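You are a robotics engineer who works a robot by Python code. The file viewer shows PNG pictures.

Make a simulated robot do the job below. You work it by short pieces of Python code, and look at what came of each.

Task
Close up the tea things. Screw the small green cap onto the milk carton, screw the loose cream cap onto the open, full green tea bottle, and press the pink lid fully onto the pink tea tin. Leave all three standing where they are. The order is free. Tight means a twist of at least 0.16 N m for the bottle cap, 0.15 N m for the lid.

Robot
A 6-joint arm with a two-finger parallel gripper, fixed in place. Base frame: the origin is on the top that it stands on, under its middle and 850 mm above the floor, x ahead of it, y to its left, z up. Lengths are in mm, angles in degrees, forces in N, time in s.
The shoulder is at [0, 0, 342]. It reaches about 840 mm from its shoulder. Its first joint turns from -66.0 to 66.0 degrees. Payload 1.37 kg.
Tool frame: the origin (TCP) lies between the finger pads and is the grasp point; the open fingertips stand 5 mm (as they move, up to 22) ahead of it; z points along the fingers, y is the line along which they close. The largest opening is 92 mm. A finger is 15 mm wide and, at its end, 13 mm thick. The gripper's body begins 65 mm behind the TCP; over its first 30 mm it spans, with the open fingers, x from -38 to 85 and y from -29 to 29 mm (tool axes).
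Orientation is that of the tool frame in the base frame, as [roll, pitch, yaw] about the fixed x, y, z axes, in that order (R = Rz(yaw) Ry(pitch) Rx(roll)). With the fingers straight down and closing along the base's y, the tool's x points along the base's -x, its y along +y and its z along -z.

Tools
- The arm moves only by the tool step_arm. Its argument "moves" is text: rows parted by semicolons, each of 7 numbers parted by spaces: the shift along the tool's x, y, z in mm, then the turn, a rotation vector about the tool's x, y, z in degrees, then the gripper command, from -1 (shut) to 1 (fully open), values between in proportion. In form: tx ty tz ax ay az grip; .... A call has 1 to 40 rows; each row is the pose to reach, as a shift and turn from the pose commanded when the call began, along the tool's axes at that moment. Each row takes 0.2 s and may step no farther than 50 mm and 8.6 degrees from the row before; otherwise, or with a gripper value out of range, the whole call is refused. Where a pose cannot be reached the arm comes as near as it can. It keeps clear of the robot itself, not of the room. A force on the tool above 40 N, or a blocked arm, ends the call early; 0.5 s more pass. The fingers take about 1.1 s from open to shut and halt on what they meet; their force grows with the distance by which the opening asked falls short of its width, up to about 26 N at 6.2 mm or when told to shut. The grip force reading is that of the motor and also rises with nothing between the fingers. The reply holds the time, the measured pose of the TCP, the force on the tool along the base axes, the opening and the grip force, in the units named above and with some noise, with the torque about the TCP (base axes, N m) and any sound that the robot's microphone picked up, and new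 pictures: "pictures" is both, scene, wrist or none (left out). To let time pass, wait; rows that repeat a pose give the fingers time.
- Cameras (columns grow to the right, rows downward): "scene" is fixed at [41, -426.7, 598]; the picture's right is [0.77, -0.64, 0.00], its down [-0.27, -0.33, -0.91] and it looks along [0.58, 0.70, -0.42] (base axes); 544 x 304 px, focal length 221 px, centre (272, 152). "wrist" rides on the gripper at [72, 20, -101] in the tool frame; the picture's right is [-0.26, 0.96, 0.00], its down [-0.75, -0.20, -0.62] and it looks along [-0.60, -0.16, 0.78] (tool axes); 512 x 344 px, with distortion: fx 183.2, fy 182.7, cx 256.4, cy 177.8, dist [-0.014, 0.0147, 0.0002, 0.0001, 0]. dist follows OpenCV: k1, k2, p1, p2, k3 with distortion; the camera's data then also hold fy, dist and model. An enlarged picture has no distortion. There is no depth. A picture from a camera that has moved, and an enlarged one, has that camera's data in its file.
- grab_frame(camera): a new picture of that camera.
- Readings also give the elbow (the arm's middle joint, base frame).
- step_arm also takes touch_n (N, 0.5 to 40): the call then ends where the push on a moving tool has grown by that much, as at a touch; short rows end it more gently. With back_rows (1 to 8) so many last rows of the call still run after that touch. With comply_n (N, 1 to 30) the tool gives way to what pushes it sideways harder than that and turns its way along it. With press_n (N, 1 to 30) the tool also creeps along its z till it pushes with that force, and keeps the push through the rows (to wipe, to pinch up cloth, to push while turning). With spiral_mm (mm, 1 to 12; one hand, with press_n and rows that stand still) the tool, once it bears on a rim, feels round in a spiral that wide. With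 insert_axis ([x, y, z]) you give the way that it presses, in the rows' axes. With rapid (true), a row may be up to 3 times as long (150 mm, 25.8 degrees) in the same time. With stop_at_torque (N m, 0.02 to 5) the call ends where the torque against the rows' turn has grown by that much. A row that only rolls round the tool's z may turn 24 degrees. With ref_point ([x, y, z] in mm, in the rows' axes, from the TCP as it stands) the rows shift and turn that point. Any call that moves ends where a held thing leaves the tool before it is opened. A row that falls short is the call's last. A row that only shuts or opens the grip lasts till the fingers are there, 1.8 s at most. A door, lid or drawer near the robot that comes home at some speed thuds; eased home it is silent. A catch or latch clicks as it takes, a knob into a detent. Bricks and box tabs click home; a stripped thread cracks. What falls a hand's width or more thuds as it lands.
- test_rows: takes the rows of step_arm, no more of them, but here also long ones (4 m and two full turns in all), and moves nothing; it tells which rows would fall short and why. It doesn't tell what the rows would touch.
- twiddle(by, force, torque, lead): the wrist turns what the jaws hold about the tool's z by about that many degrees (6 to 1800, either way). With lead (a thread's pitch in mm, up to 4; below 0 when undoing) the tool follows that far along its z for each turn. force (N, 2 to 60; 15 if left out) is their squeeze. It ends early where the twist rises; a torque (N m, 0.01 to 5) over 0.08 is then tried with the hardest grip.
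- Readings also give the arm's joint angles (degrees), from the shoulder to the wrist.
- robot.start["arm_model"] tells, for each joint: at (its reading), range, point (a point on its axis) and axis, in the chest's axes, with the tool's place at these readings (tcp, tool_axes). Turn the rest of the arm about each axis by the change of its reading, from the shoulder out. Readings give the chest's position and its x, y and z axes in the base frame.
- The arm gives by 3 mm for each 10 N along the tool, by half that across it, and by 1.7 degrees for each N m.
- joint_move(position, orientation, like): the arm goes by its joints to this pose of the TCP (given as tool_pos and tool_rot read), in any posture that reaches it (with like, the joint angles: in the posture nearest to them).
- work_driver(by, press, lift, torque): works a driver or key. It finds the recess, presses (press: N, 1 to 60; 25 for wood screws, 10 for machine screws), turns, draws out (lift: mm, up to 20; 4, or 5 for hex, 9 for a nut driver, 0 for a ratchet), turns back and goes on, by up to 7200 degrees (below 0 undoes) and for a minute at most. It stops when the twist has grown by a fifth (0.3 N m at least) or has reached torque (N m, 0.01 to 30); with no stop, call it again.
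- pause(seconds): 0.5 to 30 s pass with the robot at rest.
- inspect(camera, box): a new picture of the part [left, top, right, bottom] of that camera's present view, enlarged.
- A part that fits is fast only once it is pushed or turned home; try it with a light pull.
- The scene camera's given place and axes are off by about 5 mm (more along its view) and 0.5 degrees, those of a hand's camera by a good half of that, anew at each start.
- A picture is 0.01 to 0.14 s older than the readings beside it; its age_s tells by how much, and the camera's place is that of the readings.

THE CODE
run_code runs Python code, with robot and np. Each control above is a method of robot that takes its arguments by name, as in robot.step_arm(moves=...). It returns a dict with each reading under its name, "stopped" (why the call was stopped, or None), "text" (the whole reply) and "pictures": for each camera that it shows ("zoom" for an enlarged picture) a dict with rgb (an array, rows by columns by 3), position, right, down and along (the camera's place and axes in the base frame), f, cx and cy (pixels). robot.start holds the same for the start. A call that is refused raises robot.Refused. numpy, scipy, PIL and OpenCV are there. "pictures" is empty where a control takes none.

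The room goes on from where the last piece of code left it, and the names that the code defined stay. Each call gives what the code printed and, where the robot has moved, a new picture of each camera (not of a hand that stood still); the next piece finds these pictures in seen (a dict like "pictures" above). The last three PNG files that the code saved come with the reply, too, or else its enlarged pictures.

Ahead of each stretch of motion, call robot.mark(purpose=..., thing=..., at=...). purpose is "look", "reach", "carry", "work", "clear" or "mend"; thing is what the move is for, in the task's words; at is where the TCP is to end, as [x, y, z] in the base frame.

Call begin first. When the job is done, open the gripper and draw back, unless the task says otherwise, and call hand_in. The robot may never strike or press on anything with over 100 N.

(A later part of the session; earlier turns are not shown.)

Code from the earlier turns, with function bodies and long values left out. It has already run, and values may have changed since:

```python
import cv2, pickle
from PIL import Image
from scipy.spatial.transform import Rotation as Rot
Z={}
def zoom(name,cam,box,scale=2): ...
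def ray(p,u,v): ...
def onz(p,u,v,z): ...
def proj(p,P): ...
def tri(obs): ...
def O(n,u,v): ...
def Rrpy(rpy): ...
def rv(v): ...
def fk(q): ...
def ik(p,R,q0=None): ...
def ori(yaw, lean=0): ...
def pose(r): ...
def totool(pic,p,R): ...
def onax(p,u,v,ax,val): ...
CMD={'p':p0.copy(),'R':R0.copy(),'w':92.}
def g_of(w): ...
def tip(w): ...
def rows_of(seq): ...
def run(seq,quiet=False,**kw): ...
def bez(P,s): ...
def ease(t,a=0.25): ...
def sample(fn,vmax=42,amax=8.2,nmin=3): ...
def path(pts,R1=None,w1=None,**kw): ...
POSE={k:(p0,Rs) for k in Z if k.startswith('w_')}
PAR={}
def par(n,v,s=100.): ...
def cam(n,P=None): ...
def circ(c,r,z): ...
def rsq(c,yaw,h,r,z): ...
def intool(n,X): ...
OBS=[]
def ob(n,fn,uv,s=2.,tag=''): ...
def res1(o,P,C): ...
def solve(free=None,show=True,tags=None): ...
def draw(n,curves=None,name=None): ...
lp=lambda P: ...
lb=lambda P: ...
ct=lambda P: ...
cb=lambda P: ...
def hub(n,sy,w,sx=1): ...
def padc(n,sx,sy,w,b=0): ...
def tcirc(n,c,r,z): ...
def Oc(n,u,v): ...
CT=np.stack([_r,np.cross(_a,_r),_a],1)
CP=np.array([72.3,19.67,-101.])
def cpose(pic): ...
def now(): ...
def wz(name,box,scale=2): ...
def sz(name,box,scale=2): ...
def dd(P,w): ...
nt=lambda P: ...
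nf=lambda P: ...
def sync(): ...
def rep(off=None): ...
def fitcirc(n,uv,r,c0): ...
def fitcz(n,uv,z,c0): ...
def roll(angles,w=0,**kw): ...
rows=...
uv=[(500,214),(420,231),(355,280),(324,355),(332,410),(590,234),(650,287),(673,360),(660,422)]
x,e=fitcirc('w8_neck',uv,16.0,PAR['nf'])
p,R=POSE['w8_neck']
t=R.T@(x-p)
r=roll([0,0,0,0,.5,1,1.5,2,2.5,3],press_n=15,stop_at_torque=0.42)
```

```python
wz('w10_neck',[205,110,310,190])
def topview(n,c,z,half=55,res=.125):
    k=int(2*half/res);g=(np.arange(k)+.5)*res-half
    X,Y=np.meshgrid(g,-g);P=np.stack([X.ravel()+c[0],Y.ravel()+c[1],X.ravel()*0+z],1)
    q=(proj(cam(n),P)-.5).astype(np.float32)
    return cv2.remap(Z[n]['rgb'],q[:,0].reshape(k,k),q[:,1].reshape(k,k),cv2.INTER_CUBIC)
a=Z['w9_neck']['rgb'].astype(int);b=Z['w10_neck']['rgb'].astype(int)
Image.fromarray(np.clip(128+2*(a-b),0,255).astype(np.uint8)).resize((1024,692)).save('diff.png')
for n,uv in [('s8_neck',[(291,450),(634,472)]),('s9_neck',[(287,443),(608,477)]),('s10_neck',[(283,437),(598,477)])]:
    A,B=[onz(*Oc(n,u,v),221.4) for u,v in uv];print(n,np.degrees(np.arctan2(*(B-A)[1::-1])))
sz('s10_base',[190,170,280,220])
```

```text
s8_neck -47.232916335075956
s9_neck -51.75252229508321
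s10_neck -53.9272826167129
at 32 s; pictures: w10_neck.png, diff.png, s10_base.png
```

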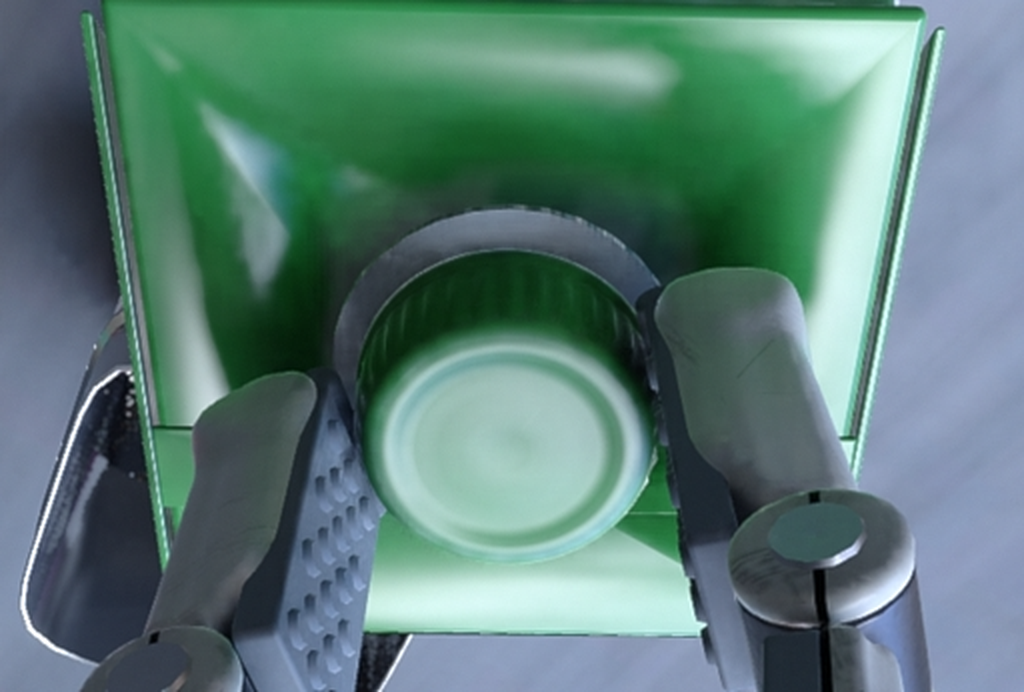

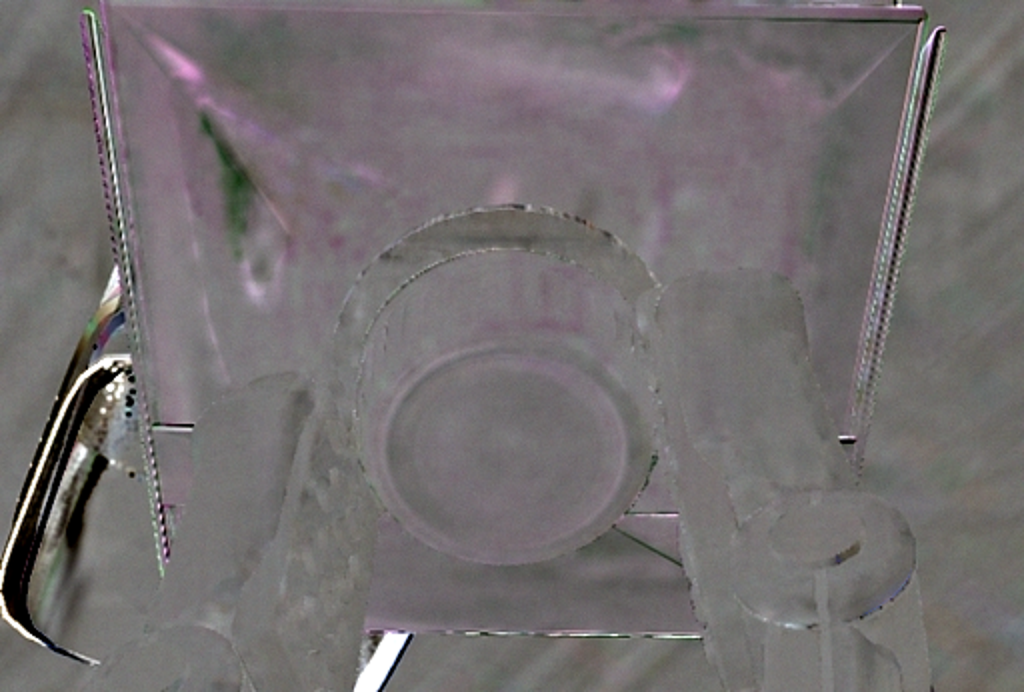

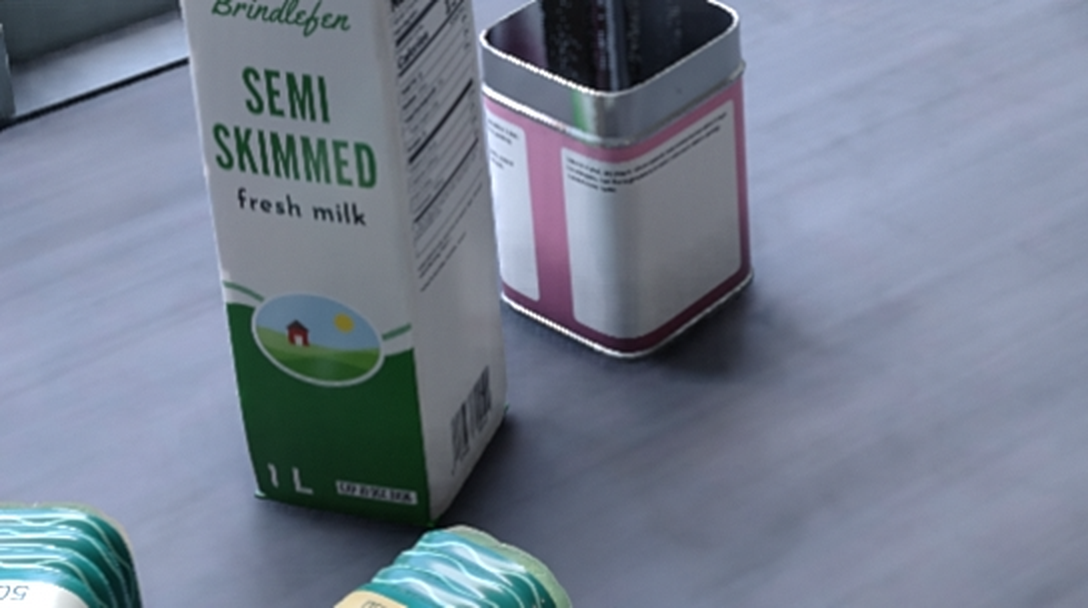

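```python
r=robot.pause(seconds=0.5);print(r['text'])
par('t',[468,296,13]);par('tr',[36.5,13,112])
tr=lambda P:rsq(P['t'],P['t'][2],*P['tr'])
ob('s_tin',tr,[(286,245),(310,270),(400,313),(490,351),(540,356),(580,346),(680,290),(780,232),(797,203),(770,175),(670,134),(580,104),(540,101),(500,112),(400,168),(310,219)],3,'tin')
ob('w3_tin',tr,[(174,10),(197,125),(220,202),(254,256),(309,276),(500,257),(700,222),(760,203),(806,162),(829,100),(835,10)],5,'tin')
ob('w8_tin',tr,[(80,10),(108,68),(250,232),(400,398),(480,472),(533,497),(578,487),(700,348),(843,163),(857,103),(848,40)],5,'tin')
ob('w_carton',tr,[(1010,388),(975,428),(952,505),(924,640),(940,652),(1000,640)],4,'tin')
solve(['t','tr'],tags=['tin'])
draw('s_tin');draw('w8_tin')
```

```text
clock: 32.0
tool_pos: [350.6, 265.8, 249.7]
tool_rot: [179.8, 0.3, -126.9]
force: [-1.8, 0.2, 13.8]
mean force: [-1.3, 0.04, 14.25]
moment: [-0.07, 0.08, 0.14]
grip_width: 27.3
gripper_force: 26.0
joint angles: [-37.1, 33.4, 0.0, 102.6, 0.5, 43.8, -16.4]
elbow: [177.2, 134.7, 626.2]
chest position: [-1.1, 1.2, 341.8]
chest axes: [[1.0, 0.0, 0.0001], [0.0, 1.0, 0.0001], [-0.0001, -0.0001, 1.0]]
t [467.82 295.14  14.37] +- [0.2  0.2  0.52]
tr [ 36.33  14.2  113.01] +- [0.19 0.77 0.25]
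s_tin tin 3.1; w3_tin tin 4.0; w8_tin tin 4.6; w_carton tin 2.8
at 32 s; pictures: scene, wrist, d_s_tin.png, d_w8_tin.png
```

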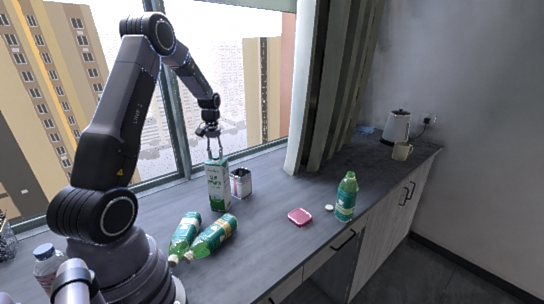

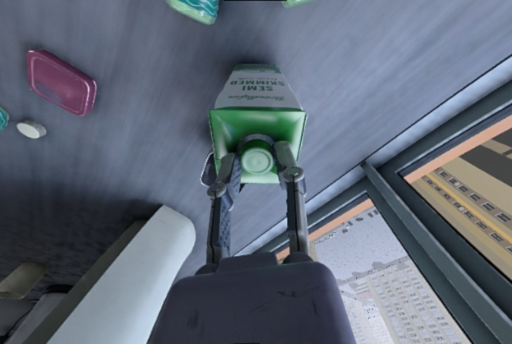

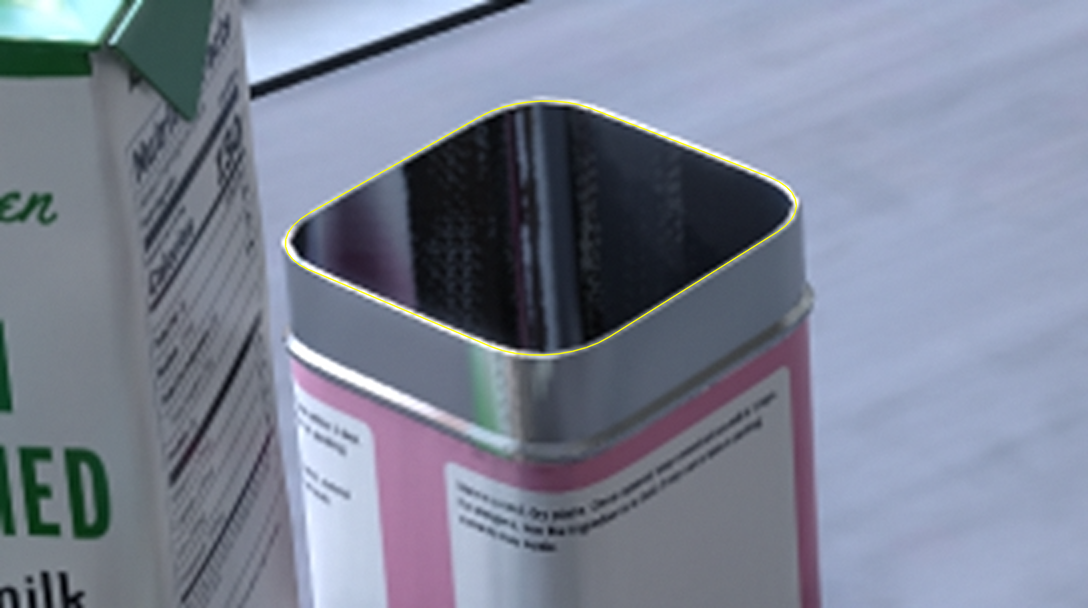

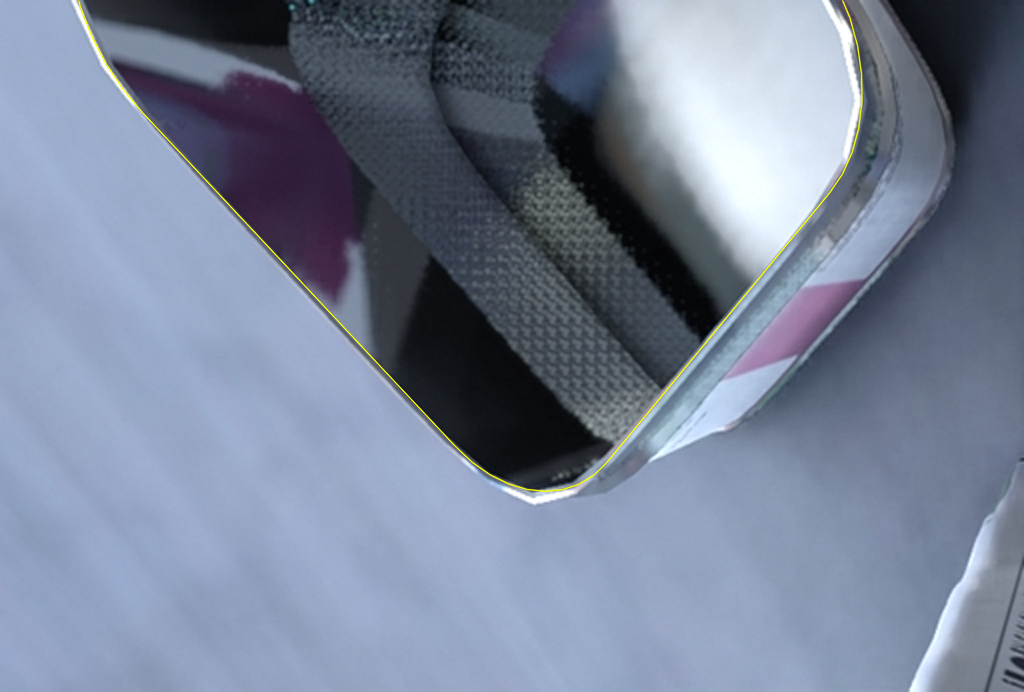

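```python
r=roll([0,0,0,1,2.5,4],press_n=25,stop_at_torque=0.3);rep()
wz('w11_neck',[205,110,310,190]);sz('s11_neck',[190,140,245,172])
```

```text
clock: 33.8
tool_pos: [351.8, 268.1, 248.9]
tool_rot: [179.6, 0.5, -130.9]
force: [-3.3, 2.2, 24.8]
moment: [0.05, 0.04, 0.18]
grip_width: 27.3
gripper_force: 25.8
joint angles: [-37.1, 33.5, 0.0, 102.4, 0.7, 43.7, -12.5]
elbow: [177.4, 133.3, 622.7]
joints allow a turn about the tool's z of: [180.0, -160.0]
chest position: [-1.2, 1.2, 341.8]
chest axes: [[1.0, 0.0, 0.0002], [0.0, 1.0, 0.0002], [-0.0002, -0.0002, 1.0]]
tcp [352.59 269.05 249.59] [ 179.57    0.58 -130.88]
at 34 s; pictures: scene, wrist, w11_neck.png, s11_neck.png
```

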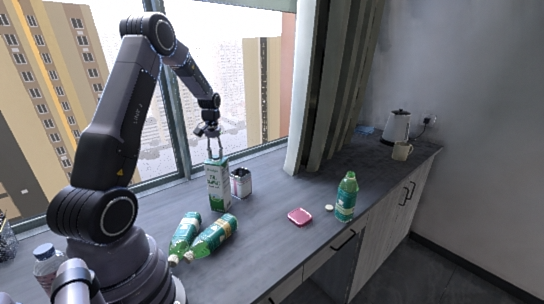

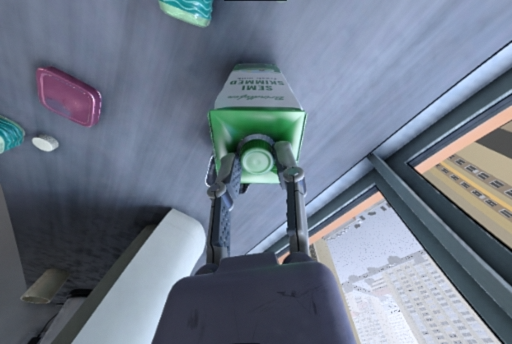

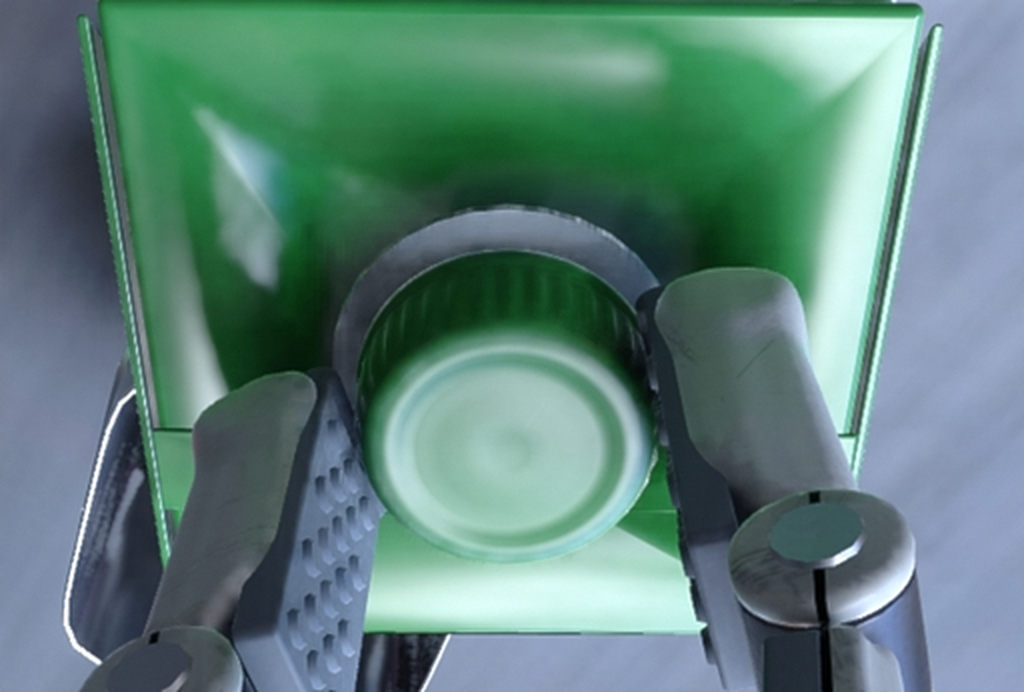

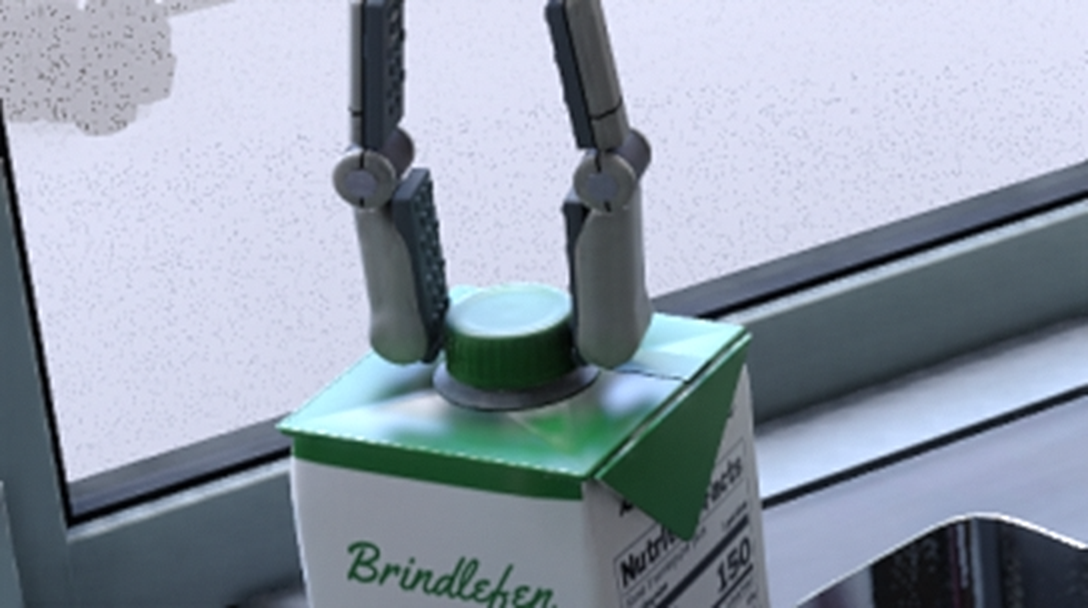

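```python
robot.mark(purpose='clear',thing='small green cap',at=[351,267,275])
r=robot.step_arm(moves='0 0 -5 0 0 0 -1; 0 0 -9 0 0 0 -1; 0 0 -9 0 0 0 %.3f; 0 0 -20 0 0 0 %.3f; 0 0 -40 0 0 0 %.3f'%(g_of(40),g_of(44),g_of(50)));print(r['text'])
sync();CMD['w']=50;rep()
sz('s12_neck',[190,140,245,172]);wz('w12_neck',[190,90,340,190])
L=np.array([550.5,11.7,15.5])
seq=path([[380,230,330],[550.5,11.7,260],[550.5,11.7,140],L+[0,0,35]],ori(89.8),92)
t=robot.test_rows(moves=rows_of(seq))['text'];print(len(seq),t);assert 'every row' in t and CMD['p'][2]>270
robot.mark(purpose='reach',thing='pink lid',at=list(L))
r=run(seq);rep()
wz('w13_lid',[170,70,350,200])
```

```text
clock: 35.6
tool_pos: [351.5, 266.0, 279.2]
tool_rot: [179.8, 0.2, -131.5]
force: [-0.5, -0.8, 0.5]
moment: [-0.01, -0.01, -0.03]
grip_width: 50.3
gripper_force: 0.0
joint angles: [-37.0, 30.5, 0.0, 100.8, 0.2, 48.6, -11.7]
elbow: [163.0, 125.6, 634.7]
joints allow a turn about the tool's z of: [180.0, -160.0]
chest position: [-1.1, 1.2, 341.8]
chest axes: [[1.0, 0.0, 0.0], [0.0, 1.0, 0.0], [0.0, 0.0, 1.0]]
tcp [351.39 266.02 279.48] [ 179.83    0.19 -131.45] 
19 every row is in reach
clock: 39.6
tool_pos: [550.3, 11.6, 49.4]
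tool_rot: [-179.8, -0.1, -90.1]
force: [-1.0, 0.3, -0.4]
moment: [0.0, 0.04, 0.02]
grip_width: 90.3
gripper_force: 0.1
joint angles: [-1.2, 69.4, 0.0, 70.4, -0.2, 40.0, -88.6]
elbow: [348.4, 7.9, 437.7]
joints allow a turn about the tool's z of: [260.0, -80.0]
chest position: [-1.1, 1.2, 341.8]
chest axes: [[1.0, 0.0, 0.0], [0.0, 1.0, 0.0], [0.0, 0.0, 1.0]]
tcp [550.23  12.18  50.33] [-180.     -0.06  -90.04]
at 40 s; pictures: scene, wrist, s12_neck.png, w12_neck.png, w13_lid.png
```

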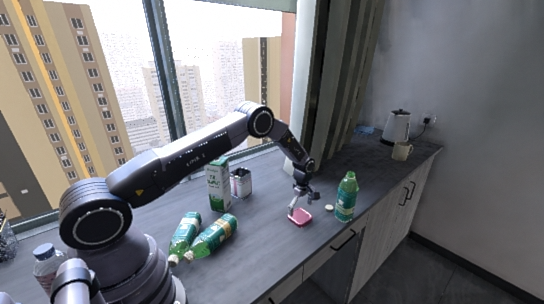

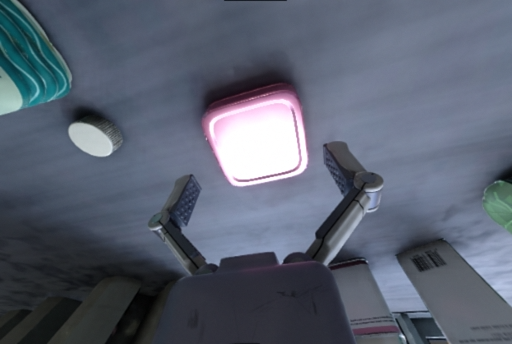

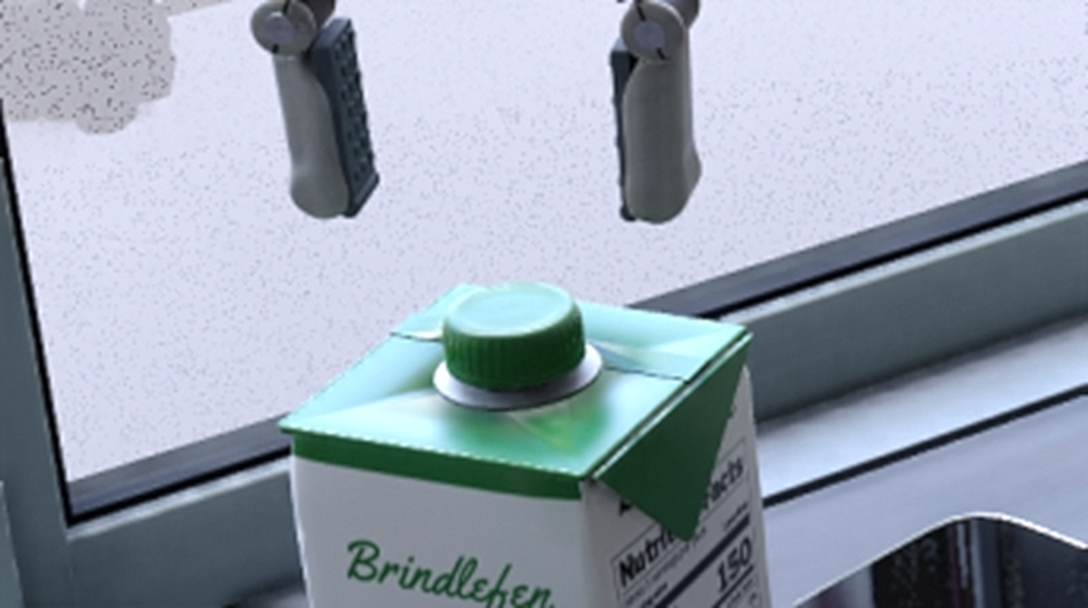

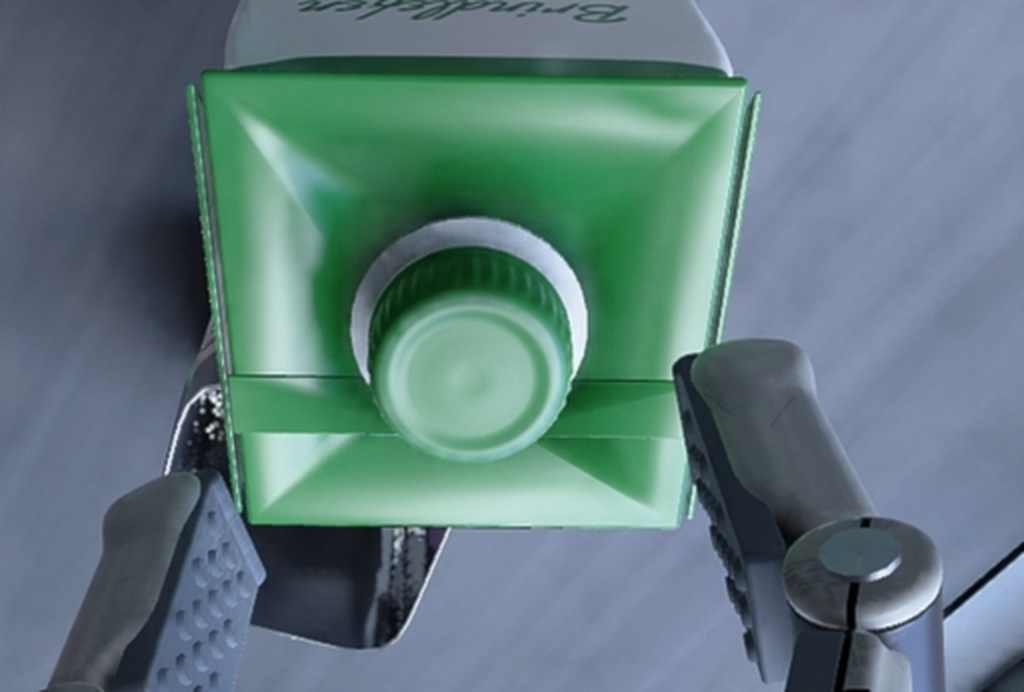

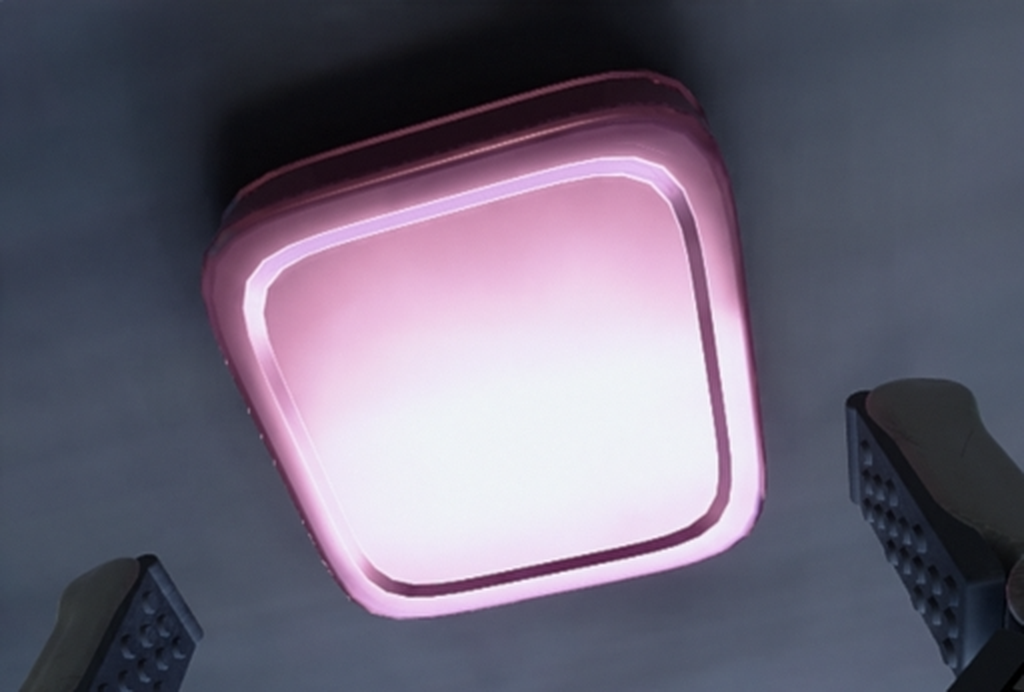

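```python
ob('w13_lid',lp,[(271,286),(310,257),(450,213),(595,177),(645,184),(680,230),(700,340),(719,470),(708,513),(675,534),(560,559),(440,584),(390,579),(360,540),(310,430),(266,320)],2.5,'lp')
ob('w13_lid',lb,[(245,188),(285,165),(440,118),(600,73),(650,70),(690,90)],2.5,'lb')
par('l2',PAR['l'])
uv=OBS[-2][2];ob('w13_lid',lambda P:rsq(P['l2'],P['l2'][2],*P['lp']),uv,2.5,'x');solve(['l2'],tags=['x']);OBS.pop();L2=PAR.pop('l2')
wz('w13_cream',[50,95,140,165]);wz('w13_bot',[0,0,140,125]);sz('s13',[262,165,372,232])
```

```text
l2 [548.51  11.73   0.29] +- [0.15 0.15 0.5 ]
w13_lid x 1.6
at 40 s; pictures: w13_cream.png, w13_bot.png, s13.png
```

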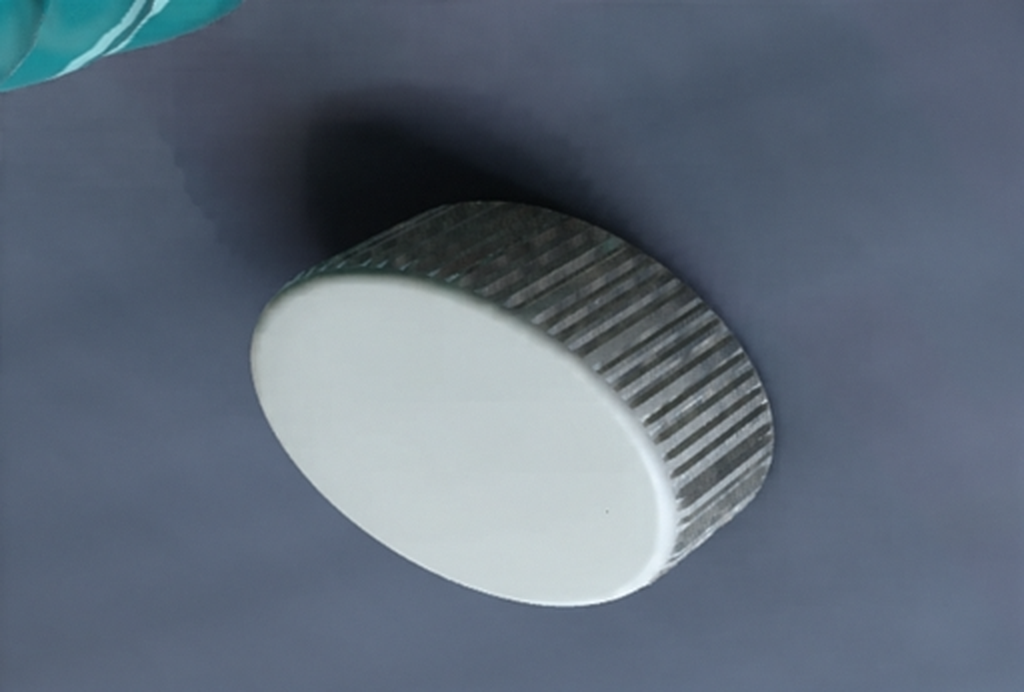

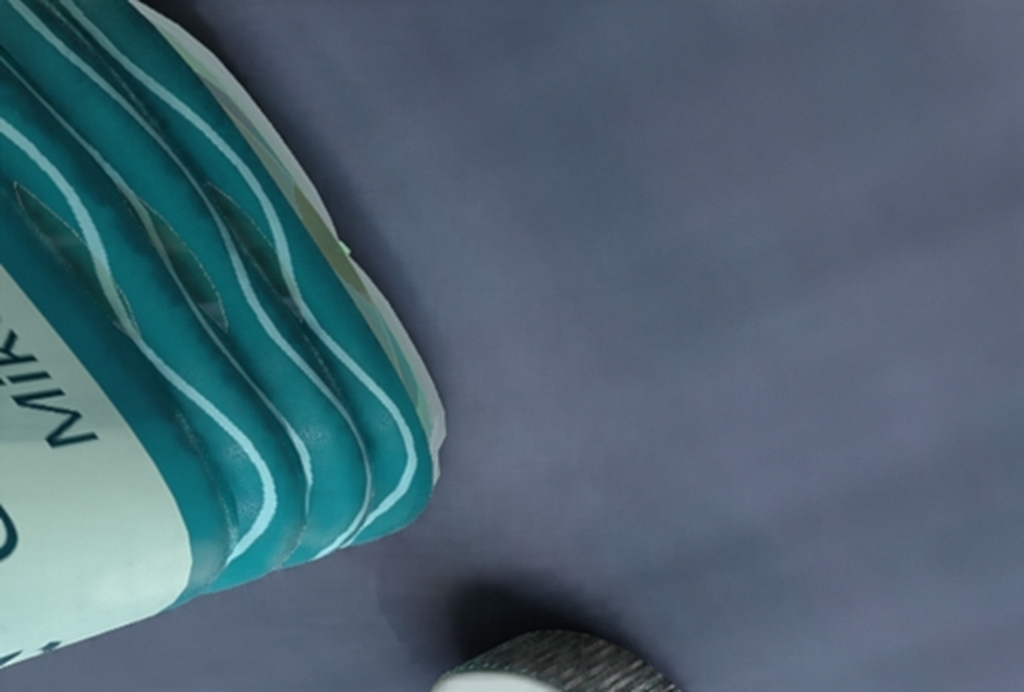

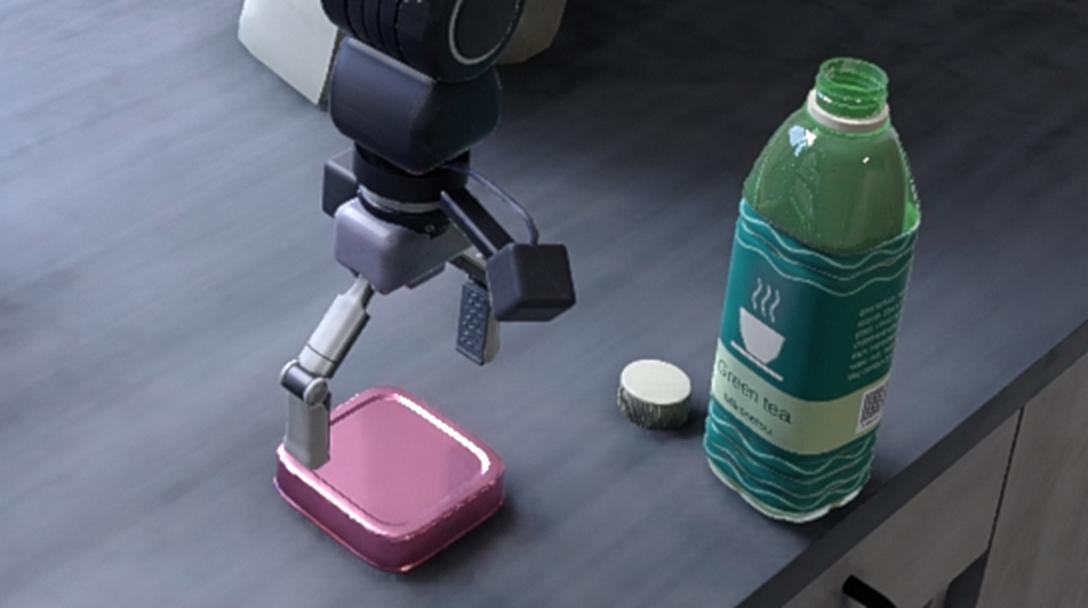

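```python
sync();T=np.array([548.7,11.7,15.3])
robot.mark(purpose='reach',thing='pink lid',at=list(T))
seq=path([T+[0,0,15],T],ori(90.1),92,vmax=14)
seq+=[(T,ori(90.1),92),(T,ori(90.1),0)]
r=run(seq);rep()
wz('w14_lid',[165,95,355,225]);sz('s14',[262,185,352,235])
```

```text
clock: 41.7
tool_pos: [550.6, 11.5, 14.6]
tool_rot: [-179.7, -0.1, -90.1]
force: [0.7, 0.4, 0.6]
mean force: [-0.07, 0.1, 0.14]
moment: [0.03, -0.02, -0.02]
grip_width: 81.4
gripper_force: 25.5
joint angles: [-1.2, 73.7, 0.0, 68.6, -0.2, 37.4, -88.5]
elbow: [351.9, 6.2, 415.0]
joints allow a turn about the tool's z of: [260.0, -80.0]
chest position: [-1.1, 1.2, 341.8]
chest axes: [[1.0, 0.0, 0.0], [0.0, 1.0, 0.0], [0.0, 0.0, 1.0]]
tcp [549.32  12.73  16.31] [-179.73   -0.07  -90.14]
at 42 s; pictures: scene, wrist, w14_lid.png, s14.png
```

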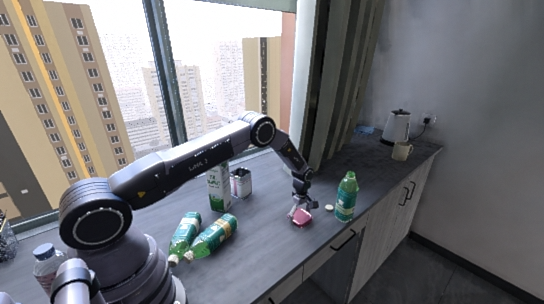

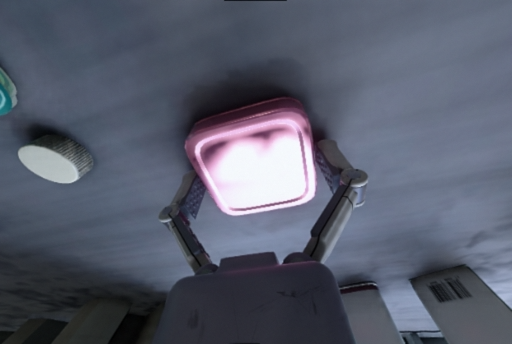

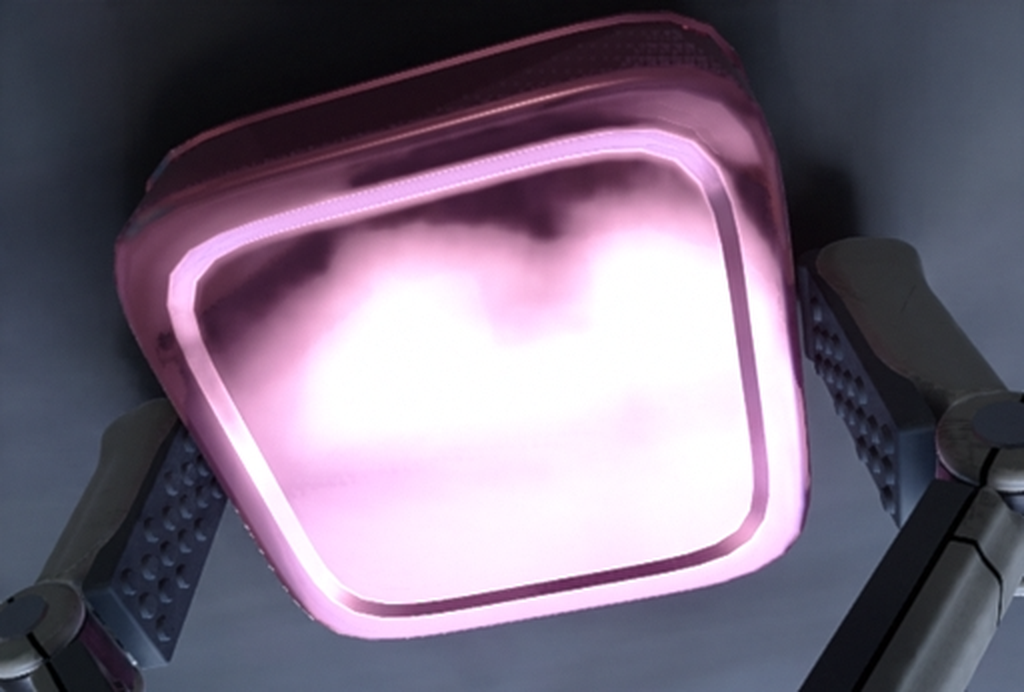

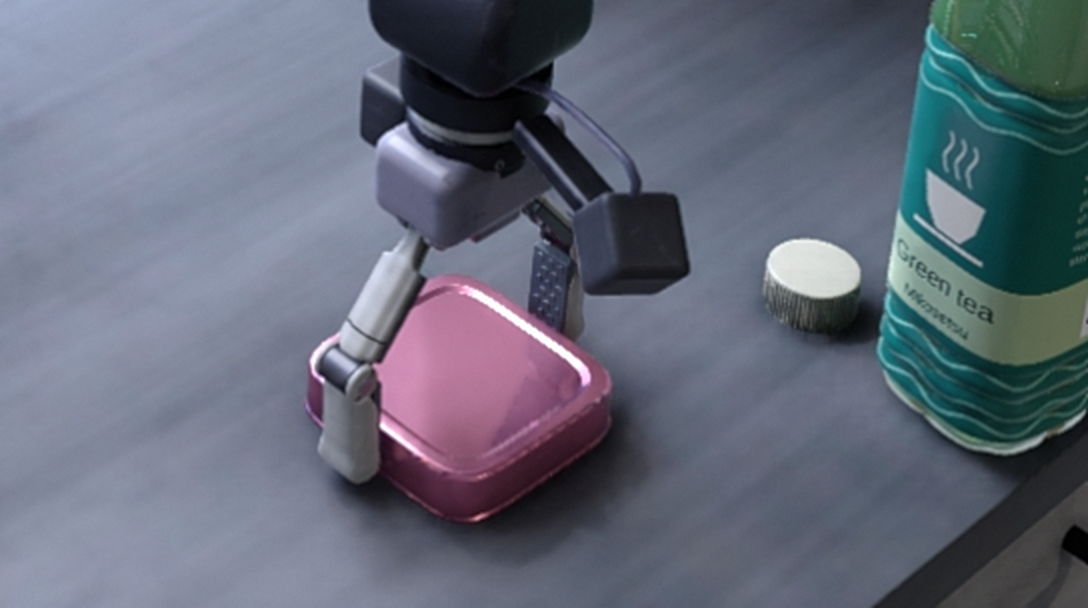

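```python
import re
CUR={'P':PAR}
def pid(n):
    m=re.match(r'[ws](\d*)',n);return 'o'+(m.group(1) or '0')
def need(n):
    if pid(n) not in PAR: par(pid(n),np.zeros(6),np.array([.6]*3+[.06]*3))
def tpose(n,P=None):
    P=CUR['P'] if P is None else P
    p,R=POSE[n];o=P.get(pid(n))
    return (p,R) if o is None else (p+o[:3],rv(o[3:])@R)
def intool(n,X): p,R=tpose(n); return np.atleast_2d(X)@R.T+p
def cam(n,P=None):
    P=PAR if P is None else P
    d=dict(Z[n])
    if n[0]=='w':
        p,R=tpose(n,P);M=R@rv(P['wr'])@CT;d['position']=p+R@(CP+P['wt']);k=1+P['wf'][0]
        d['right'],d['down'],d['along']=M.T
    else:
        M=rv(P['sr']);d['position']=d['position']+P['st'];k=1+P['sf'][0]
        for a in('right','down','along'): d[a]=M@d[a]
    d['f']=d['f']*k
    if 'fy' in d: d['fy']=d['fy']*k
    return d
_res1=res1
def res1(o,P,C):
    CUR['P']=P
    try: return _res1(o,P,C)
    finally: CUR['P']=PAR
par('lh',[0,0,0]);par('l3',[549.3,11.7,0])
ob('w14_lid',lambda P:rsq(P['l3'],P['l3'][2],*P['lp']),[(199,282),(218,261),(262,240),(430,194),(600,153),(650,152),(690,172),(714,215),(735,340),(753,480),(745,520),(710,548),(560,579),(420,603),(370,602),(335,577),(262,450),(196,325)],2.5,'l3')
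ob('w14_lid',lambda P:rsq(P['l3'],P['l3'][2],*P['lb'],P['z0'][0]+.7),[(172,150),(215,126),(420,68),(620,14),(670,11),(712,29)],2.5,'l3');PAR.pop('lh')
ob('w13_cream',ct,[(251,355),(280,293),(365,274),(480,299),(600,378),(665,475),(673,530),(640,589),(570,606),(450,580),(330,497),(270,420)],4,'ct')
ob('w13_cream',cb,[(490,200),(600,228),(700,296),(760,378),(774,430)],4,'cb')
for o in OBS:
    if o[0] in POSE: need(o[0])
import time;t0=time.time();solve(show=False);print(time.time()-t0)
p,R=tpose('w14_lid');LIN=R.T@(np.r_[PAR['l3'][:2],PAR['z0']]-p);LR=R.T@rv([0,0,PAR['l3'][2]]);print(LIN,Rot.from_matrix(LR).as_euler('xyz',degrees=True))
```

```text
wt [-0.56  0.26  3.  ] +- [0.52 0.25 0.81]
wr [0.28 0.11 0.07] +- [0.07 0.1  0.1 ]
st [-1.02 -4.22 -0.95] +- [2.19 2.   2.25]
sr [ 0.07  0.02 -0.1 ] +- [0.12 0.11 0.14]
wf [0.] +- [0.]
sf [-0.] +- [0.]
z0 [0.15] +- [0.64]
g [419.45  -8.78  10.24] +- [0.36 0.39 0.78]
gr [13.55] +- [0.13]
l [549.01  11.33  -0.04] +- [0.45 0.49 0.29]
lp [30.36 10.74 16.91] +- [0.13 0.39 0.74]
lb [38.77 14.88] +- [0.25 0.61]
c [678.31 -28.71  14.97] +- [0.87 0.64 0.8 ]
cr [15.17 15.16] +- [0.11 0.42]
m [684.49 -92.58 199.34] +- [3.15 1.24 2.24]
hub [  8.44   9.74 -39.35] +- [0.31 0.37 0.89]
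pad [ 7.15  0.13 -1.31] +- [0.17 0.36 0.92]
padl [34.19] +- [0.48]
d45 [ 0.1  -0.14] +- [0.31 0.64]
d92 [ 0.2  -0.04] +- [0.34 0.6 ]
padt [1.34] +- [0.28]
d27 [-0.4  -0.03] +- [0.34 0.64]
g2 [420.5   -8.51] +- [0.21 0.32]
n [350.73 266.84 232.31] +- [0.48 0.5  0.86]
nr [10.88] +- [0.11]
nf [350.9  266.9  222.03] +- [0.48 0.5  0.86]
nfr [15.99] +- [0.12]
k1 [351.54 312.77 221.22] +- [0.67 0.78 1.09]
k2 [397.17 265.85 221.21] +- [0.59 0.68 1.06]
k3 [349.9  221.16 220.73] +- [0.68 0.77 1.02]
k4 [396.04 266.65] +- [0.78 0.9 ]
t [467.92 295.51  14.09] +- [0.58 0.59 0.51]
tr [ 36.2   13.88 112.28] +- [0.2  0.76 0.92]
l3 [549.2   12.06   0.03] +- [0.62 0.73 0.31]
o0 [ 0.36  0.25  0.15  0.01 -0.03 -0.01] +- [0.57 0.52 0.55 0.06 0.06 0.06]
o1 [-0.72  0.17 -0.35 -0.01  0.02  0.01] +- [0.35 0.31 0.4  0.06 0.06 0.05]
o2 [-0.11  0.19  0.11 -0.01 -0.   -0.02] +- [0.23 0.24 0.39 0.06 0.06 0.06]
o3 [ 0.09  0.34 -0.05  0.03  0.02  0.02] +- [0.43 0.5  0.51 0.06 0.06 0.06]
o8 [ 0.14 -0.43 -0.03 -0.01 -0.   -0.01] +- [0.44 0.49 0.57 0.06 0.06 0.06]
o13 [ 0.51 -0.09  0.23 -0.   -0.01  0.01] +- [0.43 0.32 0.36 0.06 0.06 0.06]
o14 [-0.   -0.   -0.74 -0.    0.    0.  ] +- [0.6  0.6  0.39 0.06 0.06 0.06]
11.707162618637085
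[ 0.66  0.18 15.41] [-179.93   -0.27  -90.17]
at 42 s; pictures: none, as the robot has not moved
```

```python
sync();CMD['w']=0
TN=np.array([467.9,295.5,112.3]);Rt=rv([0,0,14.1])@LR.T
seq=path([[549,12,190],[520,260,220],TN-Rt@LIN+[0,0,42]],Rt,0)
t=robot.test_rows(moves=rows_of(seq))['text'];print(len(seq),t);assert 'every row' in t
robot.mark(purpose='carry',thing='pink lid',at=[468,296,127])
r=run(seq);rep(LIN)
wz('w15_tin',[165,65,355,225]);sz('s15',[212,150,272,190]);wz('w15_rim',[195,70,315,150])
```

```text
14 every row is in reach
clock: 43.5
tool_pos: [530.7, 130.0, 172.5]
tool_rot: [-179.8, -0.2, -83.2]
force: [-0.4, 0.5, 0.3]
moment: [-0.02, 0.0, 0.01]
grip_width: 50.4
gripper_force: 2.0
joint angles: [-14.0, 54.9, 0.0, 74.9, -0.3, 50.2, -82.5]
elbow: [302.8, 73.8, 524.5]
joints allow a turn about the tool's z of: [250.0, -90.0]
chest position: [-1.1, 1.2, 341.8]
chest axes: [[1.0, 0.0, 0.0], [0.0, 1.0, 0.0], [0.0, 0.0, 1.0]]
stopped in row 7: the held thing left the tool; the commanded pose is now the measured one
tcp [529.56 132.22 171.89] [-179.77   -0.23  -83.39] ('held', array([529.52, 131.5 , 156.48]))
at 44 s; pictures: scene, wrist, w15_tin.png, s15.png, w15_rim.png
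```

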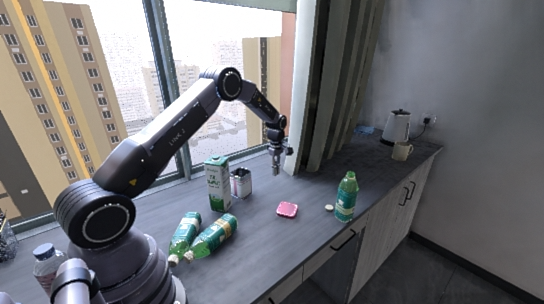

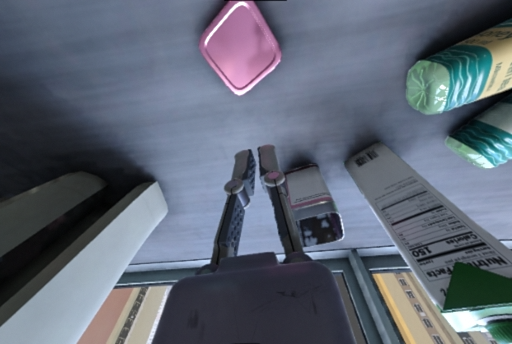

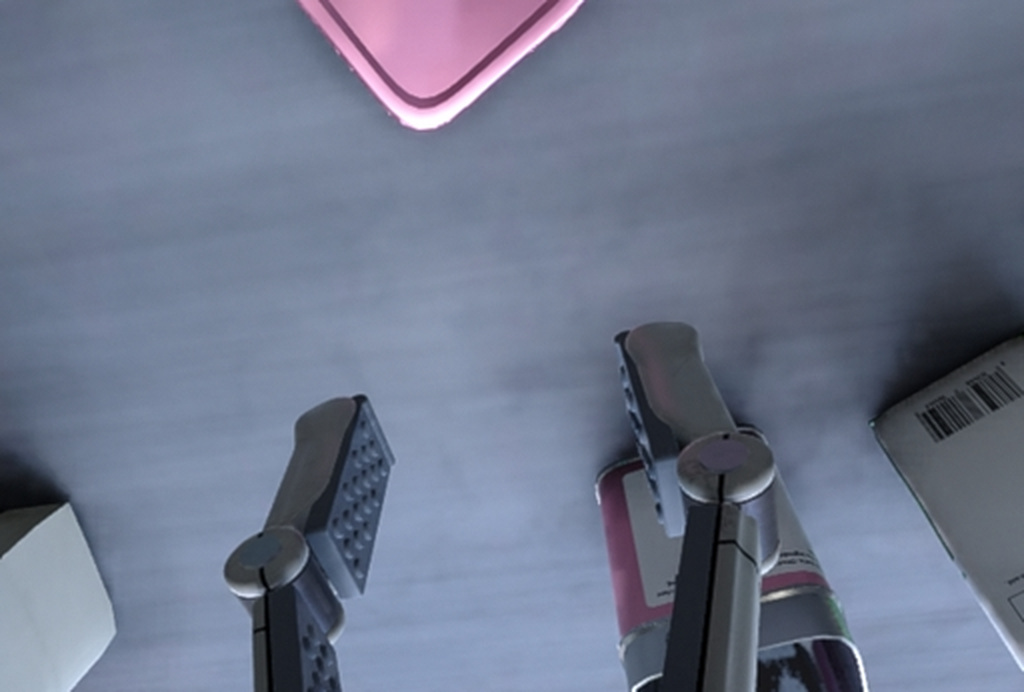

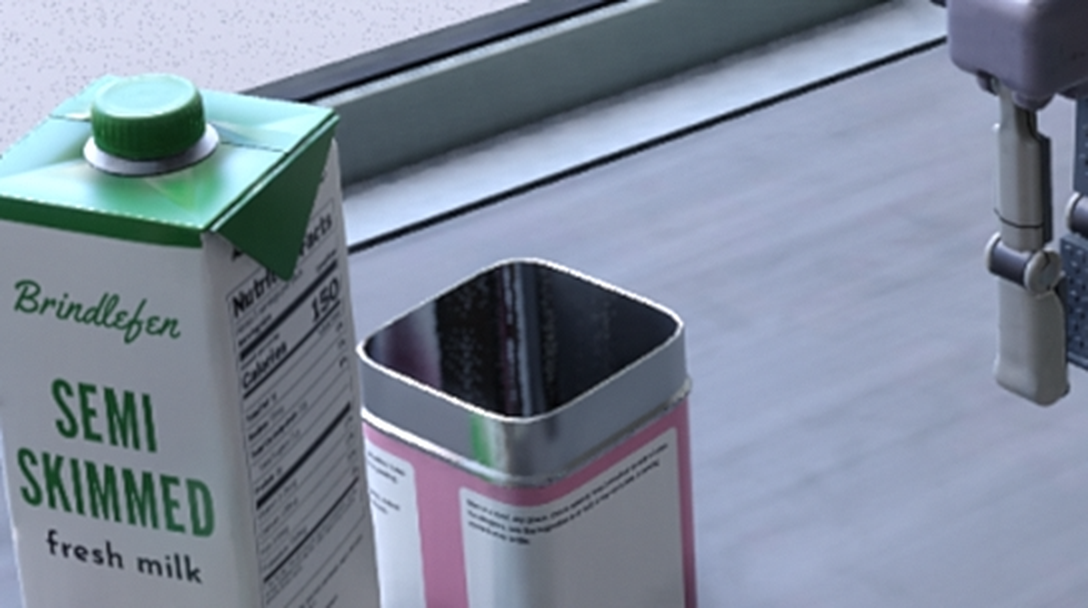

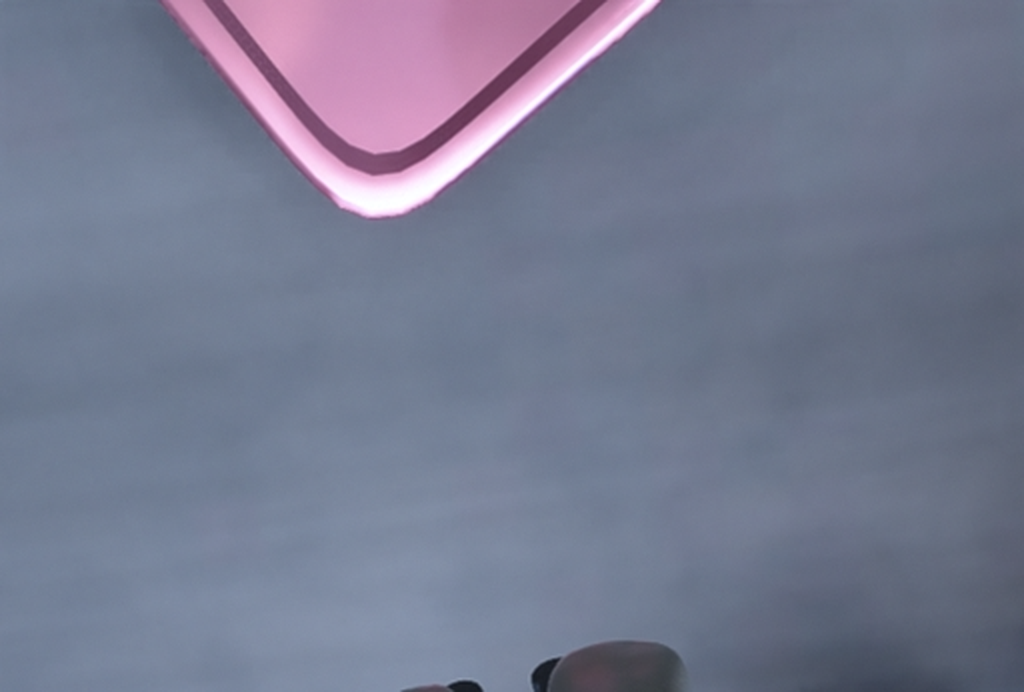

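```python
rep()
wz('w16_lid',[165,0,315,100]);sz('s16',[260,190,320,225]);sz('s16_all',[150,140,380,280])
```

```text
tcp [529.56 132.3  172.17] [-179.78   -0.25  -83.4 ]
at 44 s; pictures: w16_lid.png, s16.png, s16_all.png
```

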